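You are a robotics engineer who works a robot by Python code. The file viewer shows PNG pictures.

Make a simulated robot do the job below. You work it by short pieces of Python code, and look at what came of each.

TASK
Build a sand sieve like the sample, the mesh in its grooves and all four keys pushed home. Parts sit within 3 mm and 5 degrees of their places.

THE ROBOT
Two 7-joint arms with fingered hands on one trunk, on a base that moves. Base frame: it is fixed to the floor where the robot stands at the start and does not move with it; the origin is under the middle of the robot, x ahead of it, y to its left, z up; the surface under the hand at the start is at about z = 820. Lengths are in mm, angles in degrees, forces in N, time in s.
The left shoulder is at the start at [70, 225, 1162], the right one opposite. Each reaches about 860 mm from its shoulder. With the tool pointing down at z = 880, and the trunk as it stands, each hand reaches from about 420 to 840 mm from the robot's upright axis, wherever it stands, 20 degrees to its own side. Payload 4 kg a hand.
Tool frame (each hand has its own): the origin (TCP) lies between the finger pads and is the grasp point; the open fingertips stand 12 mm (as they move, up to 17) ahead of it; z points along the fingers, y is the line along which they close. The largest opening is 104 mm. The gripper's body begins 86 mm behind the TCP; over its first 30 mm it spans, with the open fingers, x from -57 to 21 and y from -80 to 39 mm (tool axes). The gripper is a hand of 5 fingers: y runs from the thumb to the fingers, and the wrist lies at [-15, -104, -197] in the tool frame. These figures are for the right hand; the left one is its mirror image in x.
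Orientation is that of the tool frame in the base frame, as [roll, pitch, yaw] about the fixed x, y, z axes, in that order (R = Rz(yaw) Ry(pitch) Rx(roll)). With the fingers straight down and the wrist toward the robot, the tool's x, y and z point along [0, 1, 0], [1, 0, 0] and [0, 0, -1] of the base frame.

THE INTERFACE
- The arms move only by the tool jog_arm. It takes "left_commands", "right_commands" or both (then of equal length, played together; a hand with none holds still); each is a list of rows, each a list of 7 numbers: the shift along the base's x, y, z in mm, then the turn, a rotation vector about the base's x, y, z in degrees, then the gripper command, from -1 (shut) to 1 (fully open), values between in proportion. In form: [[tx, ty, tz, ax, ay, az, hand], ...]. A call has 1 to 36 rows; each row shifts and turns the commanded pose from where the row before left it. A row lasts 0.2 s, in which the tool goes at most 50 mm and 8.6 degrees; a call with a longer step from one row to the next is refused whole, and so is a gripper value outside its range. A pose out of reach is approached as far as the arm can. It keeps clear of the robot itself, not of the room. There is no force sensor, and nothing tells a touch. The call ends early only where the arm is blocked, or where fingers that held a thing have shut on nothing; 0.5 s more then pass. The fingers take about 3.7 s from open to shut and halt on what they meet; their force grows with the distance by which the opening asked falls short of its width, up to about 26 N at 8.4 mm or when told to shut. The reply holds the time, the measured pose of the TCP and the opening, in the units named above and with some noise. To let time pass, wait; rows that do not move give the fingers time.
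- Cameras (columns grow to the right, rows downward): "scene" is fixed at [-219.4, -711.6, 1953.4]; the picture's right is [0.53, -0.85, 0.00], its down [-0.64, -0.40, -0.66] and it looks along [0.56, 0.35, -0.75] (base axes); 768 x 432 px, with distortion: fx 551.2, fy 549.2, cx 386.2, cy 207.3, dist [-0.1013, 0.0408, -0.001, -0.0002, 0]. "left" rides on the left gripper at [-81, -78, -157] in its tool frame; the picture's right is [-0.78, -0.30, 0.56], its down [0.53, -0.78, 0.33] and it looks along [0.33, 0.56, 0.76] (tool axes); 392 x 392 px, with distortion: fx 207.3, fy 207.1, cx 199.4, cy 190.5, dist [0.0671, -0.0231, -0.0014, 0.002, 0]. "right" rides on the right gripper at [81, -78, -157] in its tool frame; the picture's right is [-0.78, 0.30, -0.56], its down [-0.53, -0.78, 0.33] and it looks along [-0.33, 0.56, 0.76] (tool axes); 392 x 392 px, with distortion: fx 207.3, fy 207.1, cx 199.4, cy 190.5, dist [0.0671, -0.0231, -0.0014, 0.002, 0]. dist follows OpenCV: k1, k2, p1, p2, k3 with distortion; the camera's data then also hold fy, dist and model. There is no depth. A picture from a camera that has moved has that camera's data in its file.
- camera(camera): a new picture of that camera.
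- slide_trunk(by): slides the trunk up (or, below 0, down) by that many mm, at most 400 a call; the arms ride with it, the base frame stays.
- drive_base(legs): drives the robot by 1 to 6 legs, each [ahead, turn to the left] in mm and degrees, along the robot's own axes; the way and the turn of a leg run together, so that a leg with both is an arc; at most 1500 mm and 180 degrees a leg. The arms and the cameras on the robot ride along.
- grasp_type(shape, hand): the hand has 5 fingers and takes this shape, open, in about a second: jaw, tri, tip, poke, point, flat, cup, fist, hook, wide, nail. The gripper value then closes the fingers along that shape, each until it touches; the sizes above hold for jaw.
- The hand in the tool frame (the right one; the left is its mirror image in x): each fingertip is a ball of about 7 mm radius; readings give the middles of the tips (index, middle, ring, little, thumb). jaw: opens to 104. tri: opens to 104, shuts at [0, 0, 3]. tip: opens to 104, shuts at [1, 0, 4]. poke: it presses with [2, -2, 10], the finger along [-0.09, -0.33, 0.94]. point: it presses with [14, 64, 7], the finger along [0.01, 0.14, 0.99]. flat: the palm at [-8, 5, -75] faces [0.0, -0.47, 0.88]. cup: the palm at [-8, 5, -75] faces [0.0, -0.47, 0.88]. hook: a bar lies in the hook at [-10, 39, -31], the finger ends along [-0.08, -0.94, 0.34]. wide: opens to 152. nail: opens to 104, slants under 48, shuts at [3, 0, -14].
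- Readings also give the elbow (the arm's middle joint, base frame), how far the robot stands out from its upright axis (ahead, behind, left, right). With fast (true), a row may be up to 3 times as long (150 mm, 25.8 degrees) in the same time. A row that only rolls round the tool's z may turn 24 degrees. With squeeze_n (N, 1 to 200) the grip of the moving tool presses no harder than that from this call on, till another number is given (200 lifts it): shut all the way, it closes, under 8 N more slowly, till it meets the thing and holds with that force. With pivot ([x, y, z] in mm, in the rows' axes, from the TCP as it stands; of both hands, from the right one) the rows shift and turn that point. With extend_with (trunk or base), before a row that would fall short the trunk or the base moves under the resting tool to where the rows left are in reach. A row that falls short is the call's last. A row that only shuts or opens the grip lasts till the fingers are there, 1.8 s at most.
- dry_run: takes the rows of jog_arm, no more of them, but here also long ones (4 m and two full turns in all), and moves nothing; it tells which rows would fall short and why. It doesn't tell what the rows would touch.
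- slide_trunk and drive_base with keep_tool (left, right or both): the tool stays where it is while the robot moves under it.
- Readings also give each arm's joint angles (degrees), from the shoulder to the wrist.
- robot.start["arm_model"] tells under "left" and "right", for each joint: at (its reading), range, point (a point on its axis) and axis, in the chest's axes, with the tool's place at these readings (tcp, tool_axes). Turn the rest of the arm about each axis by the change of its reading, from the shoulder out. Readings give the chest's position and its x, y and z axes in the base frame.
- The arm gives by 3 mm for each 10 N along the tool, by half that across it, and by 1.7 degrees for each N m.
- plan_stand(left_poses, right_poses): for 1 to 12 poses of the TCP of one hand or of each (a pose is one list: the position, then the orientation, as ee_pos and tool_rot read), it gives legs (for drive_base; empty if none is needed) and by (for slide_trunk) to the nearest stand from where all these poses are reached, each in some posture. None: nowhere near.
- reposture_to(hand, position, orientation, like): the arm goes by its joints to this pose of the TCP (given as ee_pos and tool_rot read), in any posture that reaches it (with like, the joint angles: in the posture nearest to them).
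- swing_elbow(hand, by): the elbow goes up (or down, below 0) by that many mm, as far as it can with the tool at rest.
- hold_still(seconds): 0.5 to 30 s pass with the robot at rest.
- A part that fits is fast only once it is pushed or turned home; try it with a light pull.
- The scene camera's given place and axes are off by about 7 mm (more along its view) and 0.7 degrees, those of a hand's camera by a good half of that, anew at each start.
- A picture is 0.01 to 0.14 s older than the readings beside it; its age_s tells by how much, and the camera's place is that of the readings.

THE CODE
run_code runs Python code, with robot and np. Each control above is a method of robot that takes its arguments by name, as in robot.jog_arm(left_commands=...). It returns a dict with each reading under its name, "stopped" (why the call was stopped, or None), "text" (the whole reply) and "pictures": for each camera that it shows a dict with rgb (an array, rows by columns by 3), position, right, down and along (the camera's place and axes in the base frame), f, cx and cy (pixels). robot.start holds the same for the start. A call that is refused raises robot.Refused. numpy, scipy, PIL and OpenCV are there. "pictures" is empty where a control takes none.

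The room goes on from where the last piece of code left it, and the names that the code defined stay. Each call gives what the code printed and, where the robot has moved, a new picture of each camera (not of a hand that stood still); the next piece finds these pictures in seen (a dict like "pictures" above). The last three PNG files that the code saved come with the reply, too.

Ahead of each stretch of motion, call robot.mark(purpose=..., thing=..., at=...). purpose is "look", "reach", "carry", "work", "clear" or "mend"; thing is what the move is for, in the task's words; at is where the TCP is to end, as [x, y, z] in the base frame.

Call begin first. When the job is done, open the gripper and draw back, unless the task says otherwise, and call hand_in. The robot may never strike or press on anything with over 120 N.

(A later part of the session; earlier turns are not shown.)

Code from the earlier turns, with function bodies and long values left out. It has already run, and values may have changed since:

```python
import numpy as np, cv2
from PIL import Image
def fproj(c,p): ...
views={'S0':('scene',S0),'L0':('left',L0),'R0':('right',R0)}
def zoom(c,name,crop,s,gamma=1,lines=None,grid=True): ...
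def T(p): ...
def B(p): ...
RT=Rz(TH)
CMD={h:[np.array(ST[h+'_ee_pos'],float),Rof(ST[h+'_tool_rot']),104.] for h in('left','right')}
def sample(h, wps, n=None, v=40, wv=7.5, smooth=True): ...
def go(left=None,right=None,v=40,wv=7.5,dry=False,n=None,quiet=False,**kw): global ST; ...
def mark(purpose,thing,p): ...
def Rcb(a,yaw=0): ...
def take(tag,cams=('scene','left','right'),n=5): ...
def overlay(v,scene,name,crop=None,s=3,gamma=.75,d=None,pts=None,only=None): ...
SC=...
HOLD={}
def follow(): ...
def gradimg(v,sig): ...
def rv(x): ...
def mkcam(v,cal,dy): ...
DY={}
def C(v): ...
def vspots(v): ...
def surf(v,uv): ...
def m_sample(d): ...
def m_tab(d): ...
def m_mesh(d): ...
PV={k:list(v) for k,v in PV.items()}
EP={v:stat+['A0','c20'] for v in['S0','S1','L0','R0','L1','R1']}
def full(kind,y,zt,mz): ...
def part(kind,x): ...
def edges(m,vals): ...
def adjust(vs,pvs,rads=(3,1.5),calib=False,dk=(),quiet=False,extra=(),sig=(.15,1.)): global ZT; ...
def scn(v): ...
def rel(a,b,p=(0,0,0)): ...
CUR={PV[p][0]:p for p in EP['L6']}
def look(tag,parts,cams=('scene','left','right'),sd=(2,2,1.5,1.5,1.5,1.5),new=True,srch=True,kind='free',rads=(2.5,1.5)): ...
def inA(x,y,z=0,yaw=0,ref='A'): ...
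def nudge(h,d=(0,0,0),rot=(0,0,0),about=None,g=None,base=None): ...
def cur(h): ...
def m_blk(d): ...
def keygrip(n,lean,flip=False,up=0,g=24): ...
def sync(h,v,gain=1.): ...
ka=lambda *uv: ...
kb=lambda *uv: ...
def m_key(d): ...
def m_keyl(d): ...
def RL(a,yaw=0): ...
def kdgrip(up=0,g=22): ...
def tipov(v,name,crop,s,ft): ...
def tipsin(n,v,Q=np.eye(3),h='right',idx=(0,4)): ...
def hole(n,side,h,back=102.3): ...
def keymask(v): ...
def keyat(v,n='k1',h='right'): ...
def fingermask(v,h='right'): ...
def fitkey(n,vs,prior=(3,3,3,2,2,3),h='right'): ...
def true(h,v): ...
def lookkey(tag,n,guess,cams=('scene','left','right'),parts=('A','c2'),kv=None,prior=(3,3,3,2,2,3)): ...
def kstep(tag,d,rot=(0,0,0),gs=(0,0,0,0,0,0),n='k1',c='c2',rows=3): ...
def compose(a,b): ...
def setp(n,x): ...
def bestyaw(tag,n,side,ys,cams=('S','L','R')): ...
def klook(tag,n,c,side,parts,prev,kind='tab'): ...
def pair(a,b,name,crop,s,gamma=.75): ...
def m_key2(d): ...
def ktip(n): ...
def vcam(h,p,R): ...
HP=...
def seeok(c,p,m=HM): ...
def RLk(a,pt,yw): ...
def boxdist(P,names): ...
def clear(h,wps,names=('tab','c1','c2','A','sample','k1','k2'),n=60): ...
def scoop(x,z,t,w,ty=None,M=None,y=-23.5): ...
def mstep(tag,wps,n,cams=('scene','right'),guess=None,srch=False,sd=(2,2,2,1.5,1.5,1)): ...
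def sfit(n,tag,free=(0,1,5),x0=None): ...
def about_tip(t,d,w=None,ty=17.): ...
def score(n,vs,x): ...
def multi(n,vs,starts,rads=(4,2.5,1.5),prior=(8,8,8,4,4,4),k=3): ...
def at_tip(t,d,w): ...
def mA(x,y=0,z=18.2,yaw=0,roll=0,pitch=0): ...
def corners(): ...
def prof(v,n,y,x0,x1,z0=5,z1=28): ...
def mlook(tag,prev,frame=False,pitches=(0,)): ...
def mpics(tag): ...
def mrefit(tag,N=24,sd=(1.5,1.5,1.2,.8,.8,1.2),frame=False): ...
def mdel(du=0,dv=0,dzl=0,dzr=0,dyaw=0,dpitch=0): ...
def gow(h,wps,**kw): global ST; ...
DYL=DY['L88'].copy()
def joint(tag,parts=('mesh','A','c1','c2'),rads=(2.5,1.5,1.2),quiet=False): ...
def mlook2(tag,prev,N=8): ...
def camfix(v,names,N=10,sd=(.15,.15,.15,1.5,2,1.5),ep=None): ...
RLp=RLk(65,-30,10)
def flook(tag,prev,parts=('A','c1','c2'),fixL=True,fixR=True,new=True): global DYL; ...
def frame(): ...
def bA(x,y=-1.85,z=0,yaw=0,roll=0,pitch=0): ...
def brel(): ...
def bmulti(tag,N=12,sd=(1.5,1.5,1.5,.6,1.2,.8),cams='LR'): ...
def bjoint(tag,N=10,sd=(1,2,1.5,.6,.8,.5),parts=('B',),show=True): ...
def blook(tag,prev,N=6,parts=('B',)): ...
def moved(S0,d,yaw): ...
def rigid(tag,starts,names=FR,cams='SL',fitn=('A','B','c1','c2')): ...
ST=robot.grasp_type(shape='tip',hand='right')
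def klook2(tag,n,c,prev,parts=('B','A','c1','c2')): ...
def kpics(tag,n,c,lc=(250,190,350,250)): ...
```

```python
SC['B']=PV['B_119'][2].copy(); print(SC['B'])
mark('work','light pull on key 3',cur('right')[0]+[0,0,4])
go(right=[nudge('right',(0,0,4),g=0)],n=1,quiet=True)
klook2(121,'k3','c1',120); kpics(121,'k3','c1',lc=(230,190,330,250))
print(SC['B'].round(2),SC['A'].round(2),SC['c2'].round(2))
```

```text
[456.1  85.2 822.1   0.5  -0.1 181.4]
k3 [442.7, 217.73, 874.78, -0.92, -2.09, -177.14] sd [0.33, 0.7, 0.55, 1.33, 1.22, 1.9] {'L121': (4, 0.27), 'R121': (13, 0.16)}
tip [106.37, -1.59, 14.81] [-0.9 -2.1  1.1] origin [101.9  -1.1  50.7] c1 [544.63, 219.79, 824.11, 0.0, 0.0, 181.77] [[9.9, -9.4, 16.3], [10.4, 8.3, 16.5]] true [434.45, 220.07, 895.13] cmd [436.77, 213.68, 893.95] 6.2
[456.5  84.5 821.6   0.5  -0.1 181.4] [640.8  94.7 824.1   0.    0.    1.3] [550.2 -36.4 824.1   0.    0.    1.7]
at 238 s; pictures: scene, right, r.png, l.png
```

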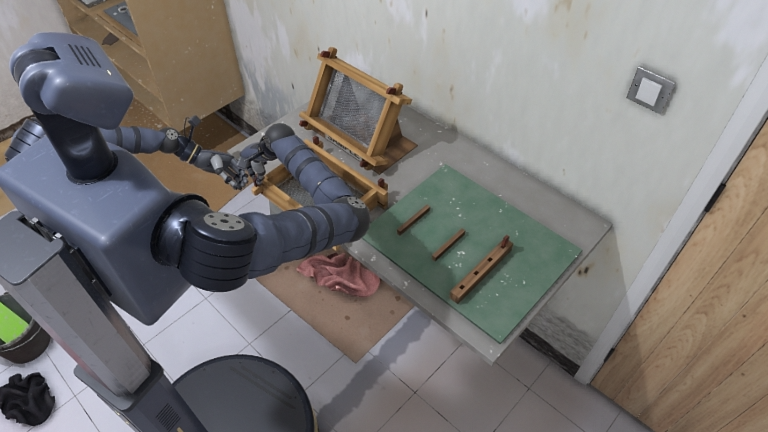

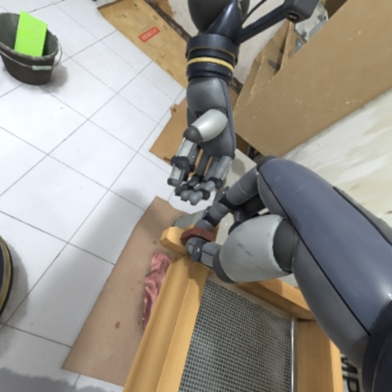

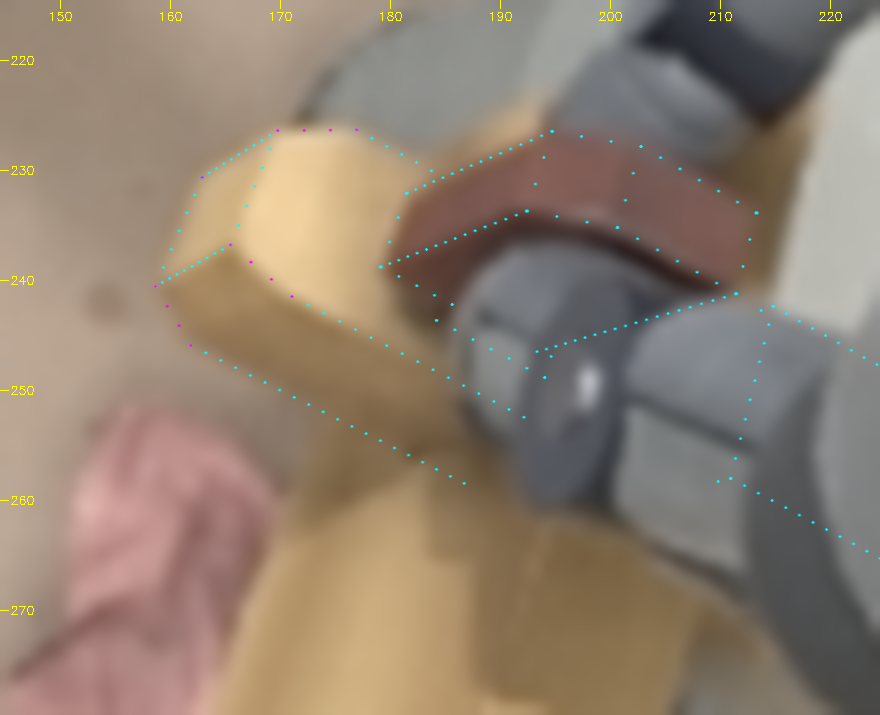

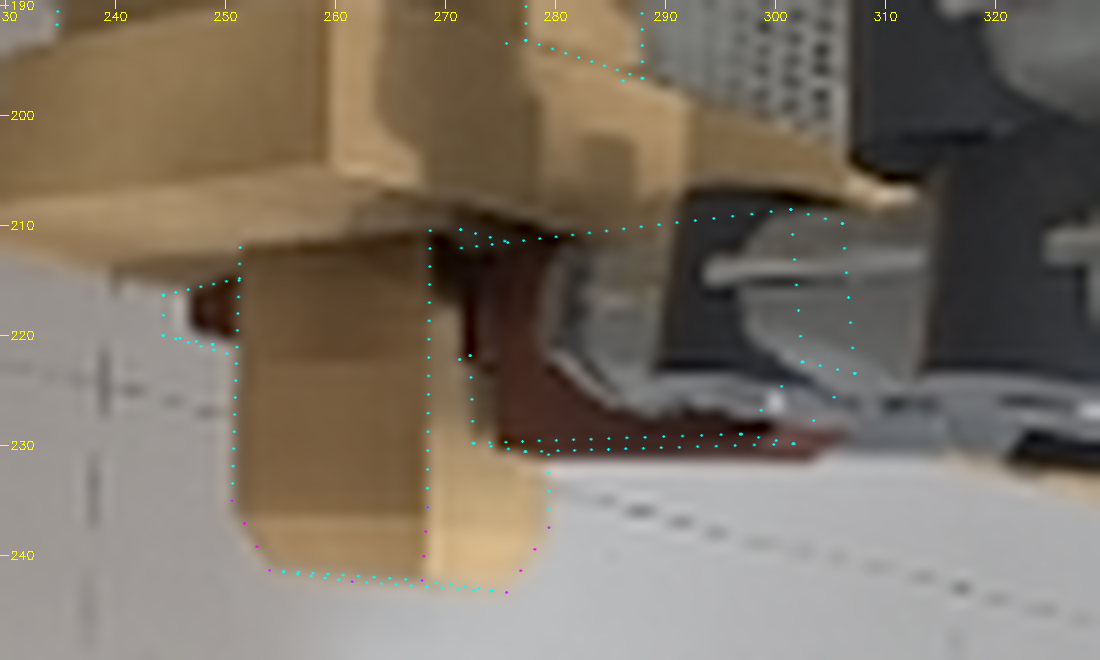

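```python
for t in range(30,75):
    for c in 'RLS':
        v='%s%d'%(c,t)
        if v in views:
            d=views[v][1]
            if 'cmd' in d:
                print(t,'t=%.0f'%d['st'].get('time',-1) if 'time' in d['st'] else '', 'R',T(d['cmd']['right'][0]).round(1).tolist(),d['st']['right_width'],'L',T(d['cmd']['left'][0]).round(1).tolist(),d['st']['left_width'],[ (k,PV['%s_%d'%(k,t)][2][:3].round(1).tolist()) for k in('k1','k2') if '%s_%d'%(k,t) in PV])
            break
print([k for k in ST.keys()])
```

```text
30  R [638.9, -30.4, 919.1] 0.0 L [615.0, 140.0, 938.0] 25.1 [('k1', [636.0, -33.6, 911.2])]
31  R [638.9, -29.9, 914.4] 0.0 L [615.0, 140.0, 938.0] 25.1 [('k1', [636.8, -32.6, 910.0])]
32  R [638.9, -30.9, 914.7] 0.0 L [615.0, 140.0, 938.0] 25.1 [('k1', [636.2, -32.9, 910.0])]
33  R [638.9, -31.7, 916.5] 0.0 L [615.0, 140.0, 938.0] 25.1 [('k1', [636.3, -32.2, 910.0])]
34  R [638.9, -33.0, 916.5] 0.0 L [615.0, 140.0, 938.0] 25.1 [('k1', [636.9, -34.0, 910.1])]
35  R [638.9, -32.7, 913.5] 0.0 L [615.0, 140.0, 938.0] 25.1 [('k1', [636.8, -32.9, 909.9])]
36  R [638.0, -31.8, 916.1] 0.0 L [615.0, 140.0, 938.0] 25.1 [('k1', [635.6, -32.9, 909.9])]
37  R [638.0, -31.5, 916.9] 0.0 L [615.0, 140.0, 938.0] 25.1 [('k1', [635.1, -32.3, 909.8])]
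38  R [638.3, -31.8, 917.6] 0.0 L [615.0, 140.0, 938.0] 25.1 [('k1', [635.8, -32.9, 909.9])]
39  R [638.3, -32.1, 913.6] 0.0 L [615.0, 140.0, 938.0] 25.1 [('k1', [636.4, -34.3, 905.8])]
40  R [638.0, -31.3, 897.6] 0.0 L [615.0, 140.0, 938.0] 25.1 [('k1', [636.2, -32.5, 889.5])]
41  R [638.0, -31.3, 897.6] 17.7 L [615.0, 140.0, 938.0] 25.1 []
42  R [636.8, -31.9, 892.6] 5.8 L [615.0, 140.0, 938.0] 25.1 [('k1', [635.6, -32.3, 872.9])]
43  R [636.8, -31.9, 901.1] 5.8 L [615.0, 140.0, 938.0] 25.1 [('k1', [635.4, -32.6, 877.9])]
44  R [636.8, -31.9, 890.1] 5.7 L [615.0, 140.0, 938.0] 25.1 [('k1', [635.7, -32.7, 873.5])]
45  R [636.8, -31.9, 899.1] 5.7 L [615.0, 140.0, 938.0] 25.1 [('k1', [635.5, -33.2, 875.7])]
46  R [636.8, -31.9, 894.6] 24.4 L [615.0, 140.0, 938.0] 25.1 [('k1', [635.4, -32.8, 873.1])]
47  R [636.8, -31.9, 894.6] 24.4 L [615.0, 140.0, 938.0] 25.1 []
48  R [624.8, -36.9, 942.6] 99.5 L [615.0, 140.0, 938.0] 25.1 []
49  R [682.8, -453.2, 925.0] 44.0 L [612.0, 308.0, 875.0] 25.1 [('k2', [614.8, -389.5, 868.8])]
50  R [682.0, -449.5, 874.0] 28.8 L [612.0, 308.0, 875.0] 25.1 []
51  R [680.5, -447.5, 874.0] 11.7 L [612.0, 308.0, 875.0] 25.1 []
52  R [466.8, 220.8, 870.3] 11.6 L [612.0, 308.0, 875.0] 25.1 []
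53  R [478.6, 215.9, 865.5] 11.6 L [612.0, 308.0, 875.0] 25.1 []
54  R [520.3, 215.4, 865.1] 11.1 L [612.0, 308.0, 875.0] 25.1 []
55  R [531.5, 215.6, 864.4] 11.1 L [612.0, 308.0, 875.0] 25.1 []
56  R [531.5, 215.6, 864.4] 32.4 L [612.0, 308.0, 875.0] 25.1 []
57  R [481.5, 229.9, 858.4] 32.6 L [612.0, 308.0, 875.0] 25.1 []
58  R [623.6, -389.6, 921.7] 24.4 L [612.0, 308.0, 875.0] 25.1 [('k2', [614.8, -389.5, 868.8])]
59  R [623.6, -389.6, 889.7] 15.3 L [612.0, 308.0, 875.0] 25.1 []
60  R [625.8, -390.4, 889.7] 5.3 L [612.0, 308.0, 875.0] 25.1 [('k2', [614.8, -389.3, 868.9])]
61  R [625.1, -388.5, 932.4] 5.2 L [612.0, 308.0, 875.0] 25.1 [('k2', [613.9, -389.0, 913.0])]
62  R [641.3, 224.0, 949.2] 3.4 L [612.0, 308.0, 875.0] 25.1 [('k2', [631.3, 222.7, 928.7])]
63  R [640.1, 226.0, 933.9] 4.1 L [612.0, 308.0, 875.0] 25.1 [('k2', [630.7, 224.5, 914.6])]
64  R [640.1, 225.0, 930.3] 4.0 L [612.0, 308.0, 875.0] 25.1 [('k2', [630.4, 223.3, 911.6])]
65  R [640.1, 225.4, 924.8] 5.6 L [612.0, 308.0, 875.0] 25.1 [('k2', [631.8, 221.1, 910.6])]
66  R [638.8, 227.7, 924.7] 5.4 L [612.0, 308.0, 875.0] 25.1 [('k2', [630.1, 222.2, 910.5])]
67  R [639.1, 228.0, 925.8] 5.5 L [612.0, 308.0, 875.0] 25.1 [('k2', [630.2, 225.7, 910.3])]
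68  R [639.2, 226.2, 925.8] 5.5 L [612.0, 308.0, 875.0] 25.1 [('k2', [629.4, 224.1, 911.5])]
69  R [639.8, 225.3, 925.2] 5.3 L [612.0, 308.0, 875.0] 25.1 [('k2', [630.1, 222.8, 910.3])]
70  R [639.8, 226.0, 924.2] 4.4 L [612.0, 308.0, 875.0] 25.1 [('k2', [630.4, 223.8, 908.4])]
71  R [639.8, 225.6, 914.2] 4.4 L [612.0, 308.0, 875.0] 25.1 [('k2', [630.5, 223.5, 899.4])]
72  R [639.0, 225.2, 886.7] 4.3 L [612.0, 308.0, 875.0] 25.1 [('k2', [629.7, 223.5, 873.8])]
73  R [639.0, 225.2, 996.7] 93.2 L [612.0, 308.0, 985.0] 25.1 [('k2', [629.8, 223.5, 873.7])]
74  R [535.0, -234.0, 863.0] 11.6 L [350.0, 238.0, 778.0] 25.1 []
['stopped', 'text', 'time_s', 'left_ee_pos', 'left_tool_rot', 'left_width', 'left_shape', 'left_fingertips', 'left_joint angles', 'left_elbow', 'right_ee_pos', 'right_tool_rot', 'right_width', 'right_shape', 'right_fingertips', 'right_joint angles', 'right_elbow', "right joints allow a turn about the tool's z of", 'trunk travel left (down, up)', 'robot x, y, heading', 'stands out', 'chest position', 'chest axes', 'pictures']
at 238 s; pictures: none, as the robot has not moved
```

```python
def strip(vs,pt,name,w=30,h=30,s=8,cols=3):
    ims=[]
    for v in vs:
        c=C(v); q=fproj(c,np.array([pt],float))[0].round().astype(int)
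        if v==vs[0] or v[0]=='R': q0=q
        cr=(max(0,q0[0]-w),max(0,q0[1]-h)); cr=(cr[0],cr[1],cr[0]+2*w,cr[1]+2*h)
        zoom(c,'_a.png',cr,s,.7); im=np.array(Image.open('_a.png')); o=np.zeros((2*h*s,2*w*s,3),np.uint8); o[:im.shape[0],:im.shape[1]]=im; cv2.putText(o,v,(40,50),0,.8,(255,255,255),2); ims.append(o)
    import os; os.remove('_a.png')
    while len(ims)%cols: ims.append(np.zeros_like(ims[0]))
    Image.fromarray(np.concatenate([np.concatenate(ims[i:i+cols],1) for i in range(0,len(ims),cols)],0)).save(name)
print([v for v in views if v[1:].isdigit() and 40<=int(v[1:])<=48])
strip([v for v in ['L40','L41','L42','L43','L44','L46'] if v in views],[640,-33,872],'a.png',w=25,h=25,s=10)
strip(['L118','L119','L120','L121'],[438,216,872],'b.png',w=36,h=22,s=10,cols=2)
```

```text
['S40', 'L40', 'R40', 'S41', 'L41', 'R41', 'S42', 'L42', 'R42', 'S43', 'L43', 'R43', 'S44', 'L44', 'R44', 'S45', 'L45', 'R45', 'S46', 'L46', 'R46', 'S47', 'L47', 'R47', 'S48', 'L48', 'R48']
at 238 s; pictures: a.png, b.png
```

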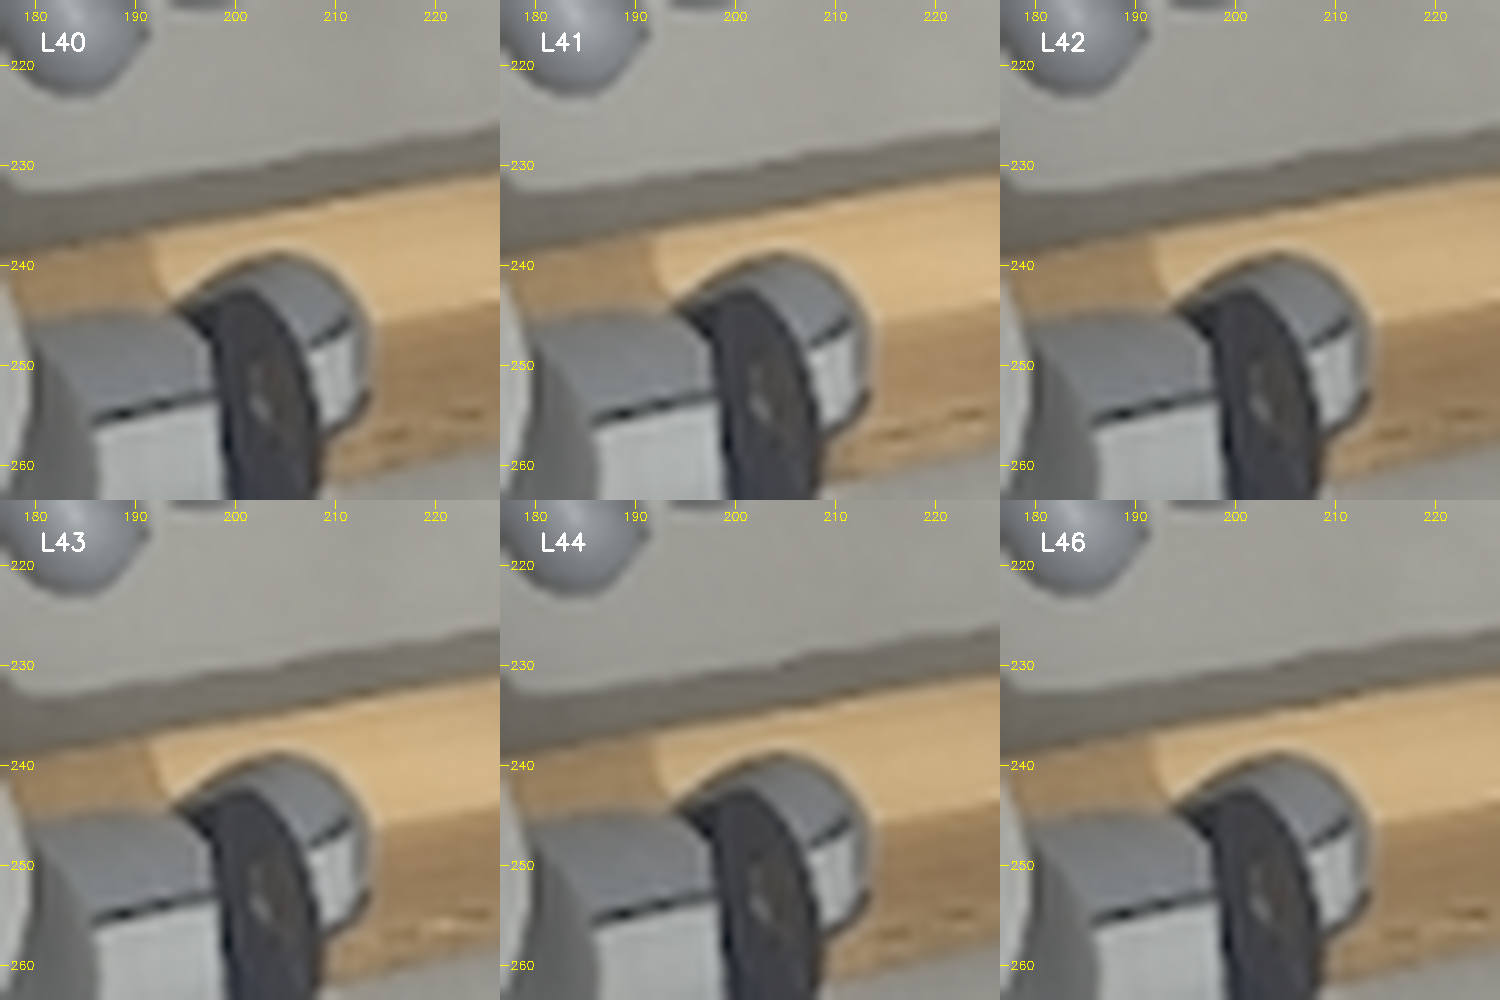

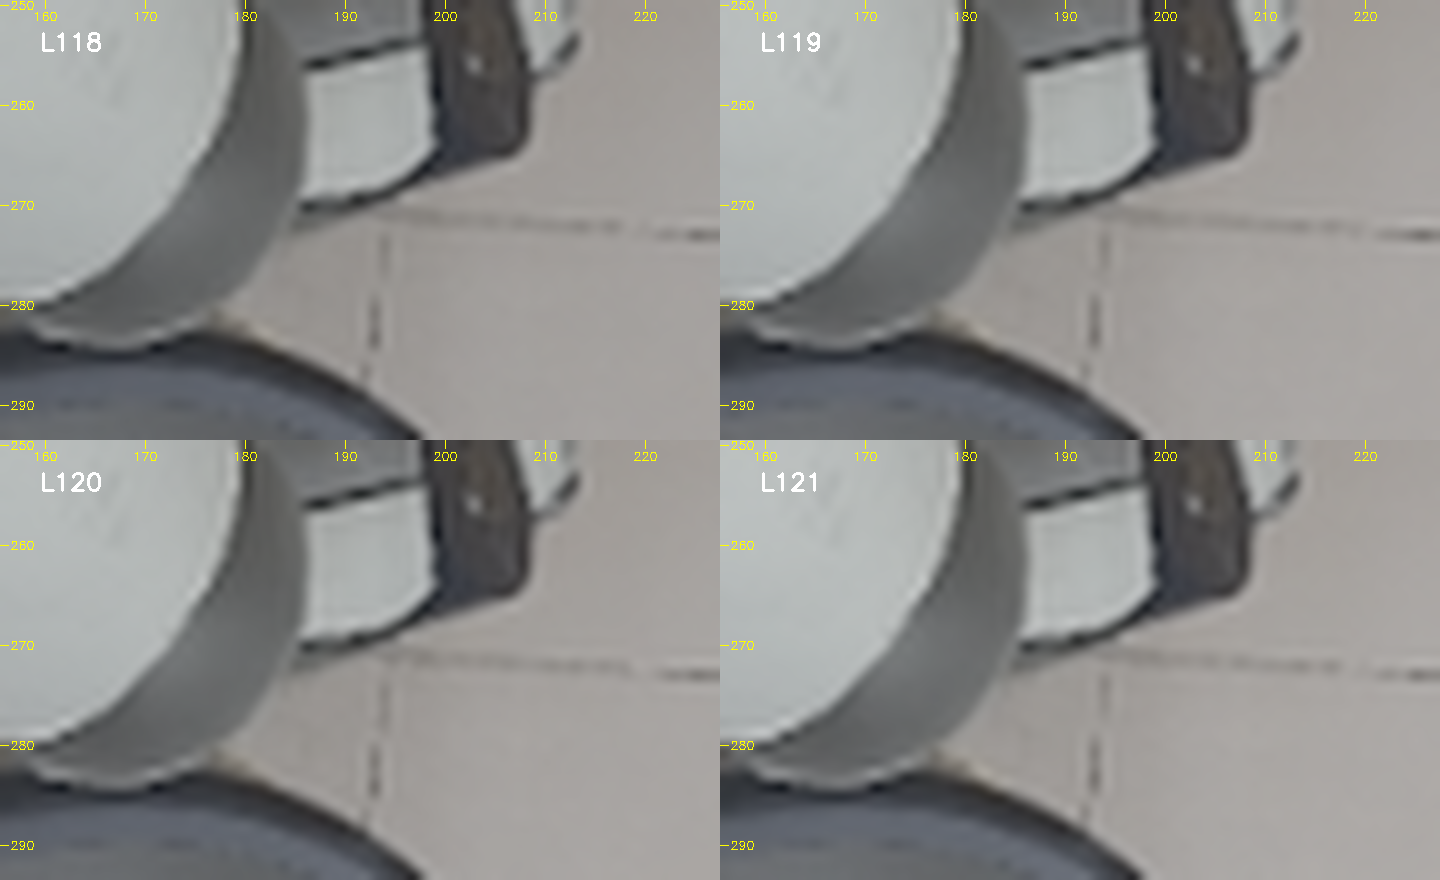

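```python
strip([v for v in ['L40','L41','L42','L43','L44','L46'] if v in views],B([640,-33,880]),'a.png',w=25,h=25,s=10)
strip(['L118','L119','L120','L121'],B([438,216,872]),'b.png',w=36,h=22,s=10,cols=2)
strip([v for v in ['R40','R41','R42','R44','R46','R47'] if v in views],B([640,-33,880]),'c.png',w=35,h=35,s=7)
```

```text
at 238 s; pictures: a.png, b.png, c.png
```

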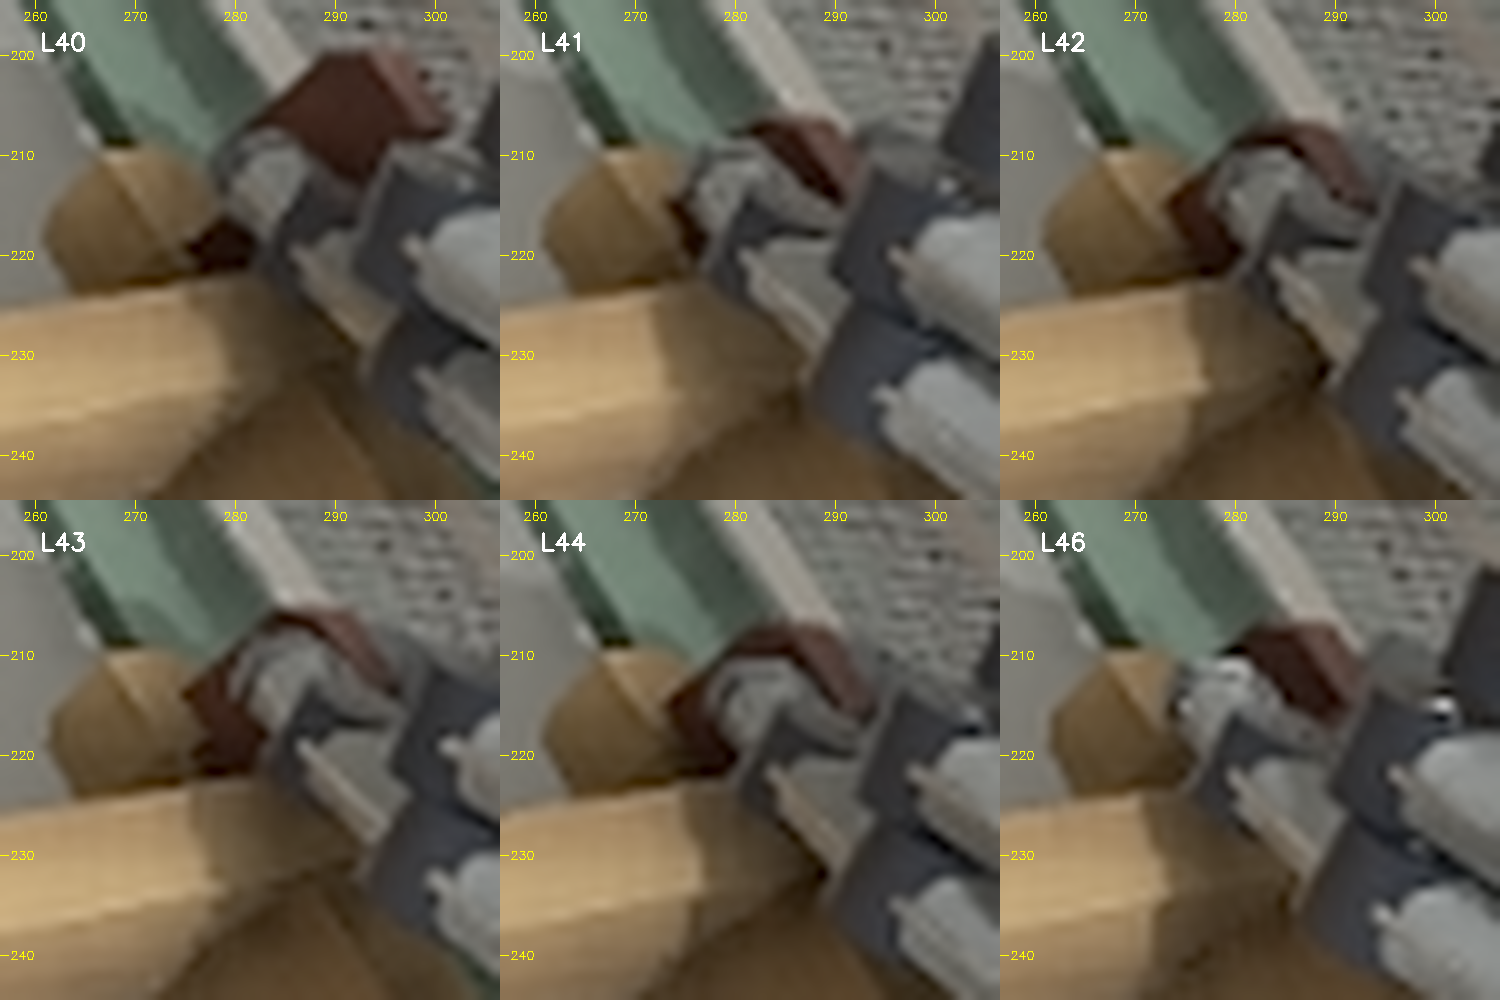

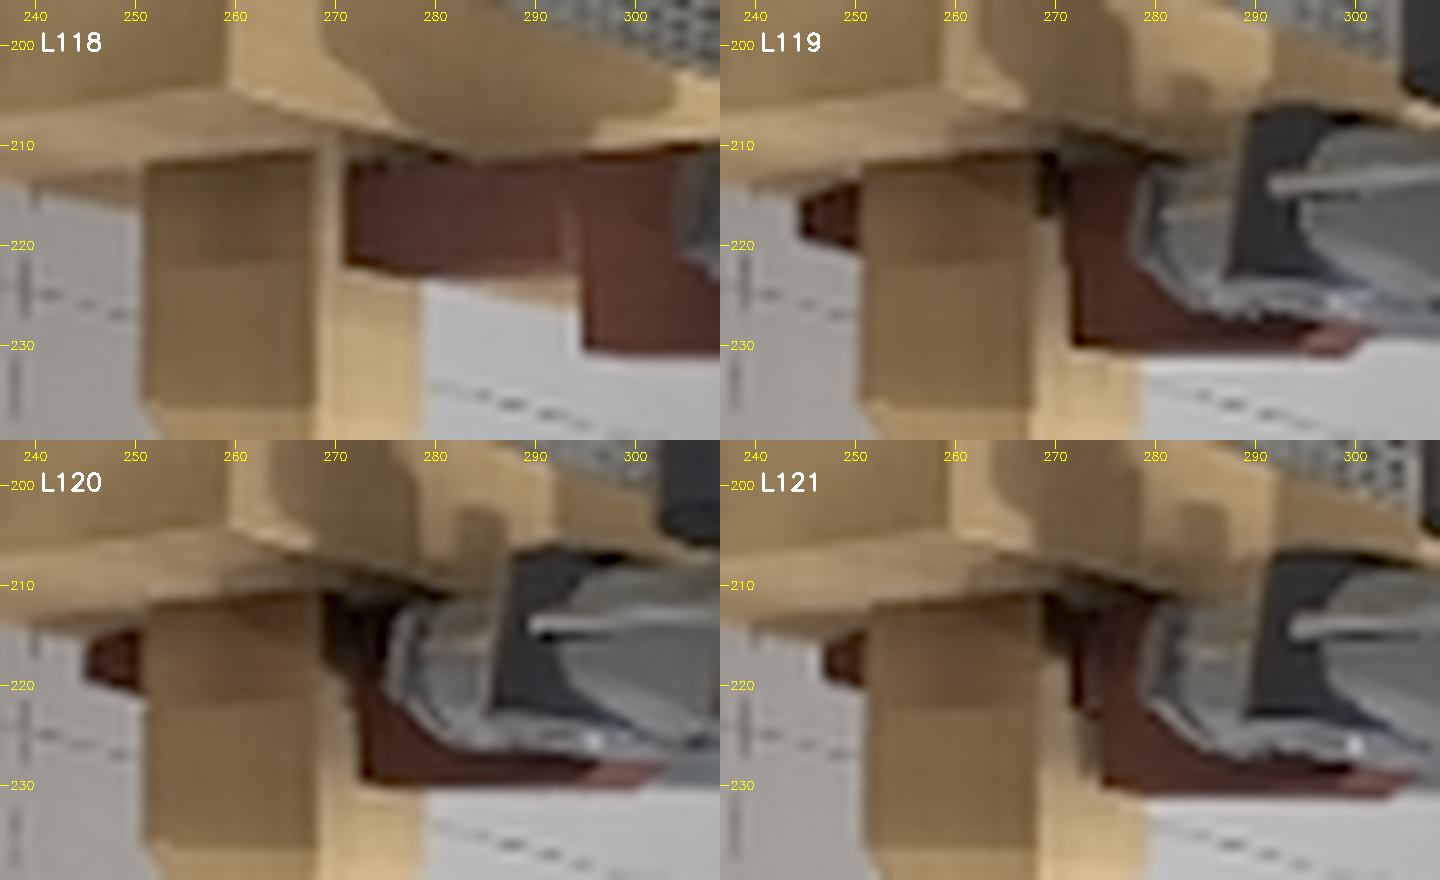

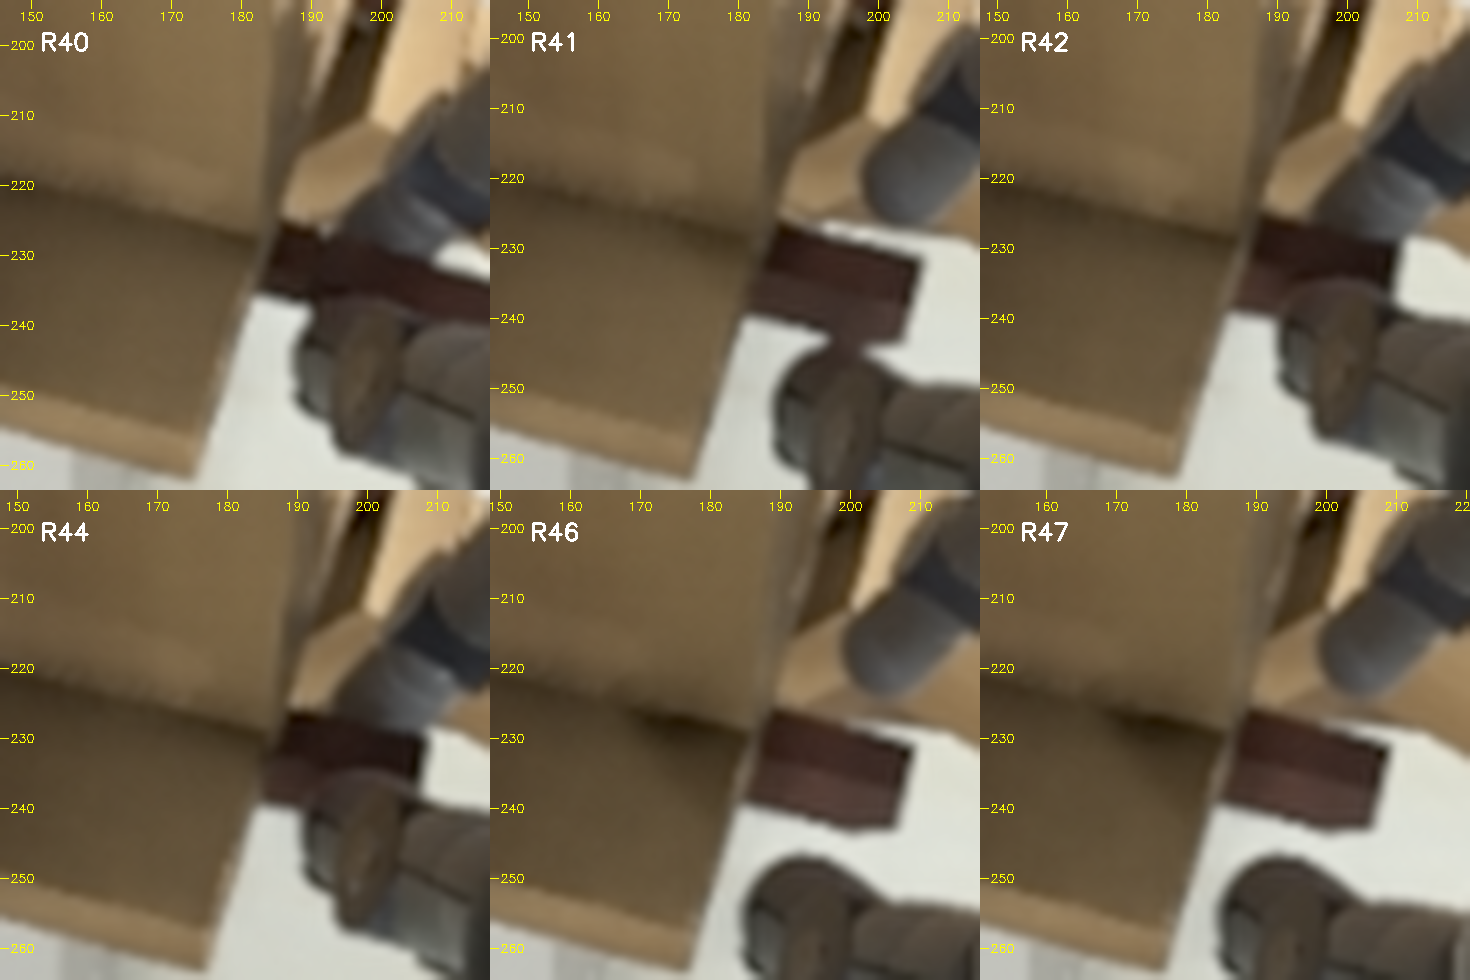

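```python
mark('work','press key 3 home',cur('right')[0]+[0,0,-5])
go(right=[nudge('right',(0,0,-5),g=0)],n=2,quiet=True,squeeze_n=10)
take(122); DY['L122']=DYL.copy(); DY['R122']=DY['R121'].copy(); print(true('right','R122')[0],cur('right')[0],ST['right_width'])
mark('clear','key 3',cur('right')[0]+[0,0,50])
go(right=[(None,None,24)],n=1,quiet=True); HOLD.pop('right')
take(123); DY['L123']=DYL.copy(); DY['R123']=DY['R121'].copy(); print(true('right','R123')[0],cur('right')[0],ST['right_width'])
strip(['L119','L120','L122','L123'],B([438,216,872]),'b.png',w=36,h=22,s=10,cols=2)
```

```text
[435.6 220.6 891.3] [436.8 213.7 889. ] 7.8
[434.9 221.1 889.9] [436.8 213.7 889. ] 24.3
at 241 s; pictures: scene, right, b.png
```

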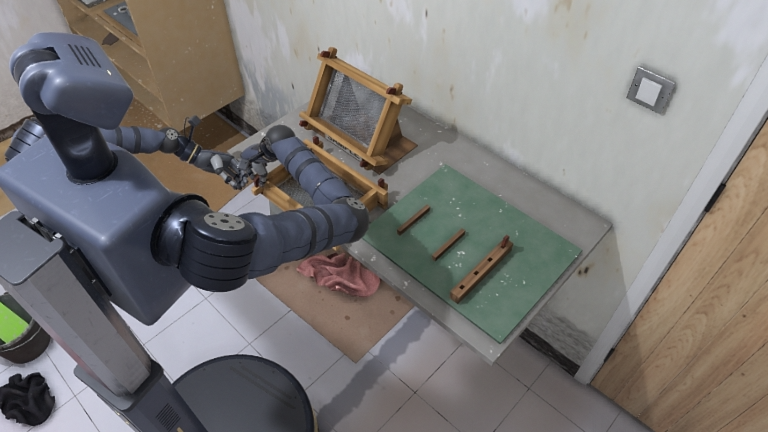

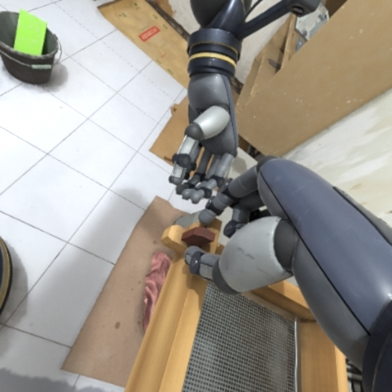

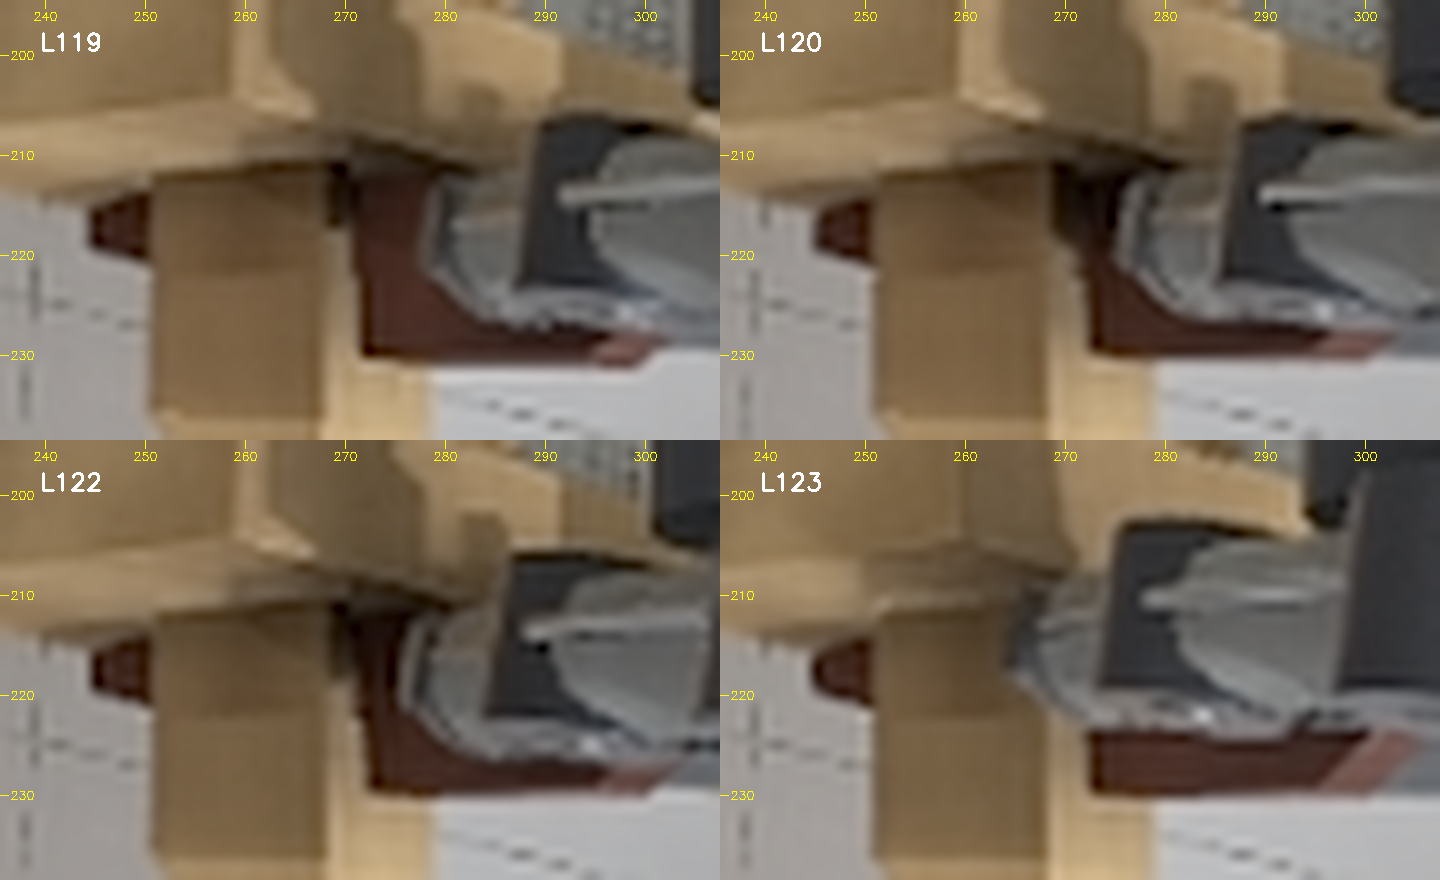

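```python
SC['B']=PV['B_116'][2].copy(); SC['k3']=hole('c1',1,0,102)
PV['k3_123']=['k3','free',SC['k3'].copy()]; CUR['k3']='k3_123'; PV['B_123']=['B','free',SC['B'].copy()]; CUR['B']='B_123'
print(CUR)
print(RT.T@RLp, RT.T@Rcb(0,0))
Hp=HP[:,:3]; P=T(CMD['left'][0]+Hp@CMD['left'][1].T); print((P-HP[:,3:4]).min(0),(P+HP[:,3:4]).max(0))
print(T(ST['left_elbow']),T(ST['right_elbow']))
overlay('L123',SC,'l.png',s=3,only=['B','c1','c2','k3'])
```

```text
{'B': 'B_123', 'c1': 'c1_121', 'mesh': 'mesh_109', 'mat': 'mat', 'sample': 'sample', 'tab': 'tab', 'A': 'A_121', 'c2': 'c2_121', 'k4': 'k4_49', 'blk': 'blk', 'k1': 'k1_121', 'k2': 'k2_121', 'k3': 'k3_123'}
[[-0.5  0.9 -0.1]
 [ 0.3  0.2 -0.9]
 [-0.8 -0.5 -0.4]] [[-1.  0.  0.]
 [-0.  1.  0.]
 [ 0.  0. -1.]]
[286.5 275.2 795.1] [ 459.4  502.5 1024. ]
[  62.3  514.1 1105. ] [ 391.8 -194.  1094.9]
at 241 s; pictures: l.png
```

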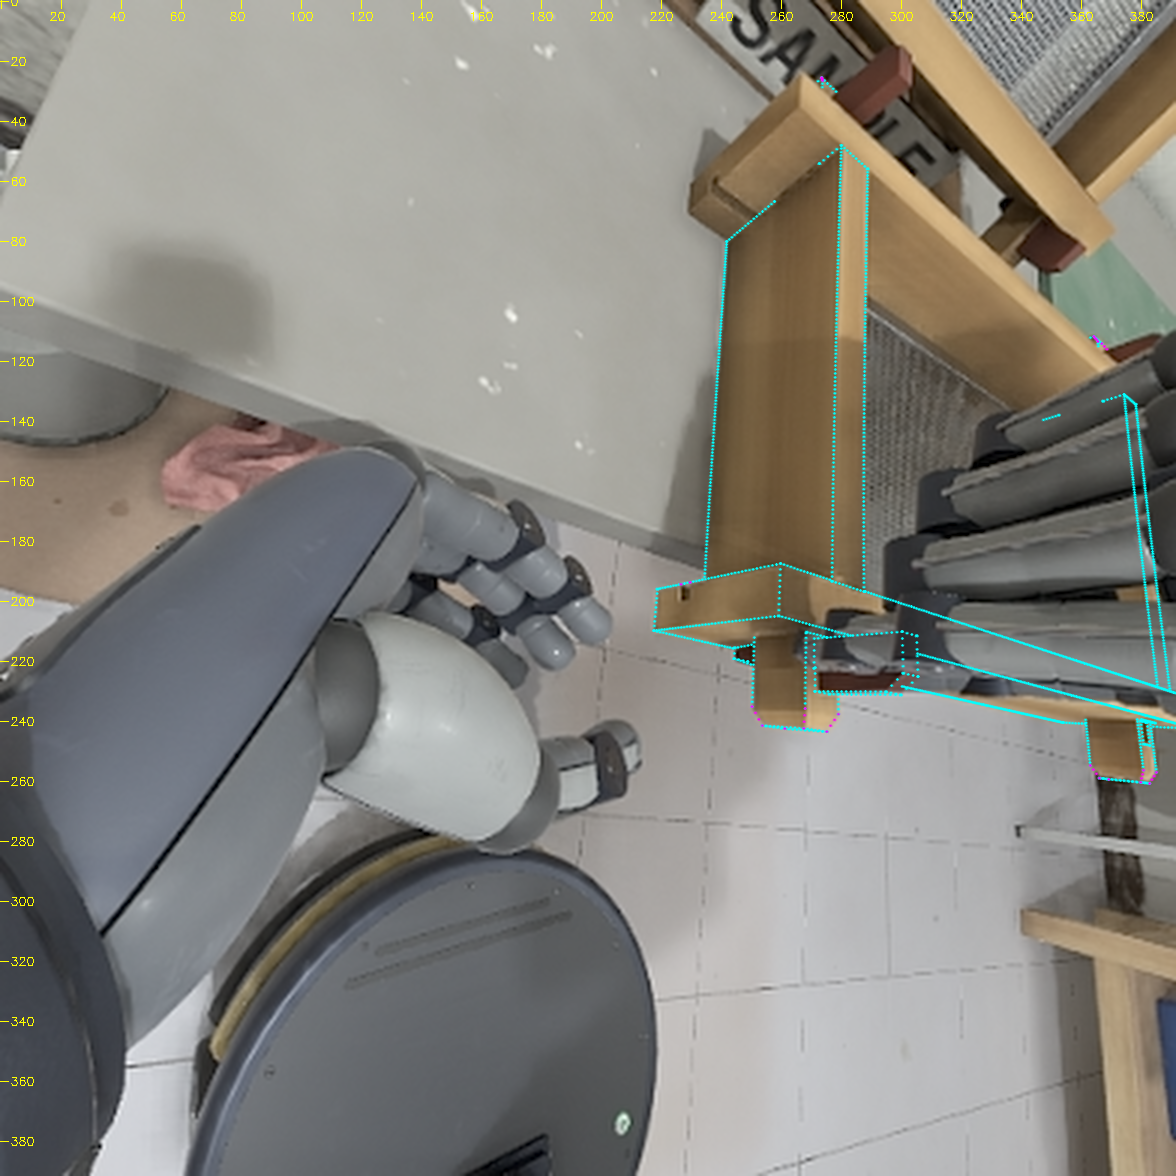

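```python
pr=cur('right')[0]
wR=[(pr+[0,0,45],None,24),([540,-80,975],Rcb(0,0),24),([620,-270,975],Rcb(0,-90),24),keygrip('k4',0,True,up=32)]
wR[-1]=(wR[-1][0]+[4,2.2,0],wR[-1][1],24)
wL=[([368,262,845],None,24),([372,45,845],None,24)]
clear('left',wL,('tab','B','c1','c2','k3')); clear('right',wR,('B','c1','c2','A','k1','k3','sample','k4'))
print(sample('right',wR,None,40,7.5))
r=go(left=wL,right=wR,dry=True)
print(ST['right_joint angles'],wR[-1][0])
```

```text
left {'tab': (33, 0, 4), 'B': (29, 32, 6), 'c1': (-1, 40, 6), 'c2': (76, 59, 0), 'k3': (11, 39, 6)}
right {'B': (18, 0, 1), 'c1': (21, 0, 2), 'c2': (71, 11, 8), 'A': (102, 18, 2), 'k1': (104, 16, 3), 'k3': (7, 0, 0), 'sample': (133, 11, 3), 'k4': (17, 58, 0)}
34
34 every row is in reach
left fingertips at the last pose, as now bent (base frame): [[395.0, -40.0, 839.0], [387.0, -33.0, 826.0], [381.0, -22.0, 814.0], [380.0, -5.0, 805.0], [358.0, -36.0, 855.0]]
right fingertips at the last pose, as now bent (base frame): [[636.0, -548.0, 919.0], [632.0, -522.0, 972.0], [617.0, -518.0, 981.0], [605.0, -513.0, 987.0], [645.0, -510.0, 920.0]]
[56.2, 11.4, -77.7, 82.7, 68.8, -53.0, -14.9] [ 736.2 -387.9  921.5]
at 241 s; pictures: scene
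```

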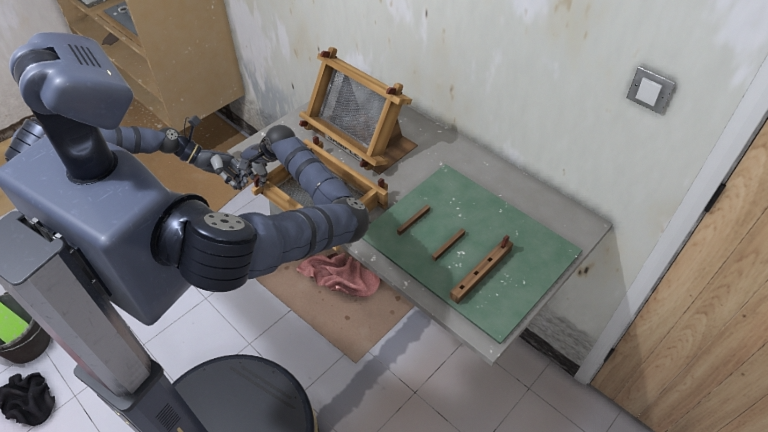

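```python
for u,z,v in ((345,845,45),(335,845,45),(345,860,45),(350,800,45),(335,820,45)):
    print(u,z); clear('left',[([u,250,z],None,24),([u,v,z],None,24)],('tab','B','c1','c2','k3'))
wL=[([338,250,835],None,24),([340,45,835],None,24)]
clear('left',wL,('tab','B','c1','c2','k3'))
r=go(left=wL,right=wR,dry=True)
```

```text
345 845
left {'tab': (33, 0, 4), 'B': (31, 1, 0), 'c1': (24, 39, 6), 'c2': (89, 59, 0), 'k3': (36, 38, 6)}
335 845
left {'tab': (33, 0, 4), 'B': (31, 1, 0), 'c1': (34, 39, 6), 'c2': (95, 59, 0), 'k3': (46, 39, 6)}
345 860
left {'tab': (33, 0, 4), 'B': (31, 1, 0), 'c1': (25, 30, 4), 'c2': (88, 59, 0), 'k3': (36, 39, 6)}
350 800
left {'tab': (31, 0, 4), 'B': (31, 2, 0), 'c1': (31, 42, 6), 'c2': (103, 59, 0), 'k3': (44, 39, 6)}
335 820
left {'tab': (32, 0, 4), 'B': (32, 1, 0), 'c1': (35, 40, 6), 'c2': (102, 59, 0), 'k3': (53, 42, 6)}
left {'tab': (33, 0, 4), 'B': (31, 1, 0), 'c1': (30, 40, 6), 'c2': (94, 59, 0), 'k3': (44, 42, 6)}
34 every row is in reach
left fingertips at the last pose, as now bent (base frame): [[363.0, -34.0, 830.0], [355.0, -27.0, 816.0], [349.0, -16.0, 804.0], [348.0, 1.0, 796.0], [326.0, -30.0, 845.0]]
right fingertips at the last pose, as now bent (base frame): [[636.0, -548.0, 919.0], [632.0, -522.0, 972.0], [617.0, -518.0, 981.0], [605.0, -513.0, 987.0], [645.0, -510.0, 920.0]]
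at 241 s; pictures: scene
```

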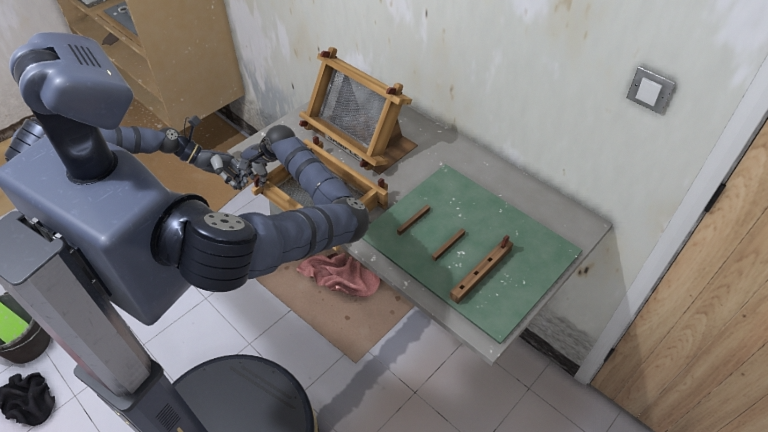

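```python
c=C('L123')
for tgt in ([340,45,835],[340,10,825],[345,-15,815],[345,10,800]):
    d=np.array(tgt)-cur('left')[0]
    print(tgt,fproj(c,np.array([B(np.array(p)-d) for p in ([445,-40,874],[445,-40,945],[445,-40,862],[440,216,890])])).round().tolist())
wL=[([342,255,830],None,24),([345,10,810],None,24)]
clear('left',wL,('tab','B','c1','c2','k3'))
r=go(left=wL,right=wR,dry=True)
```

```text
[340, 45, 835] [[290.0, 145.0], [373.0, 114.0], [280.0, 149.0], [-60.0, -86.0]]
[340, 10, 825] [[277.0, 129.0], [370.0, 85.0], [267.0, 134.0], [-256.0, -246.0]]
[345, -15, 815] [[269.0, 118.0], [374.0, 60.0], [258.0, 124.0], [-615.0, -529.0]]
[345, 10, 800] [[303.0, 122.0], [426.0, 67.0], [290.0, 128.0], [-446.0, -499.0]]
left {'tab': (33, 0, 4), 'B': (32, 1, 0), 'c1': (27, 37, 6), 'c2': (79, 59, 0), 'k3': (45, 35, 6)}
34 every row is in reach
left fingertips at the last pose, as now bent (base frame): [[360.0, -69.0, 804.0], [352.0, -62.0, 791.0], [347.0, -51.0, 779.0], [345.0, -34.0, 770.0], [324.0, -65.0, 820.0]]
right fingertips at the last pose, as now bent (base frame): [[636.0, -548.0, 919.0], [632.0, -522.0, 972.0], [617.0, -518.0, 981.0], [605.0, -513.0, 987.0], [645.0, -510.0, 920.0]]
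at 241 s; pictures: scene
```

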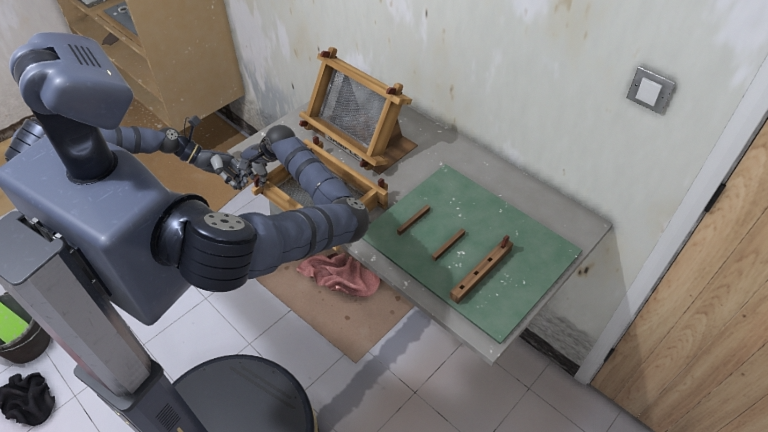

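```python
wL=[([342,255,835],None,24),([342,15,828],None,24)]
mark('reach','key 4',keygrip('k4',0,True)[0])
r=go(left=wL,right=wR)
take(124)
for v in ('R124','L124','S124'): EP[v]=list(CUR.values())
print([(k,DY[k].round(2).tolist()) for k in DY if k[0]=='R' and k[1:].isdigit() and 109<=int(k[1:])<=114])
```

```text
left T [343.5  14.5 828.7] err [ 1.5 -0.5  0.7] rot [0.2 0.1 0.3] w 25.4 q [12, 34, -62, 108, -147, 30, -86]
right T [ 735.4 -384.1  923.4] err [-0.7  3.8  1.9] rot [-0.1 -0.1 -0.6] w 24.4 q [68, 30, -58, 28, 26, -88, 101]
t 248.1 chest [0.7, 1.0, 1271.9] stopped None
[('R109', [0.01, 0.11, 0.11, -2.15, 0.36, 1.28]), ('R110', [-0.28, 0.13, -0.05, 1.77, 1.26, -0.39]), ('R111', [0.34, 0.31, 0.03, 0.67, -1.95, -0.6]), ('R112', [0.48, 0.32, 0.07, -0.95, -2.11, -2.42]), ('R114', [0.12, -0.09, 0.06, -3.03, 2.6, 0.33])]
at 248 s; pictures: scene, right, left
```

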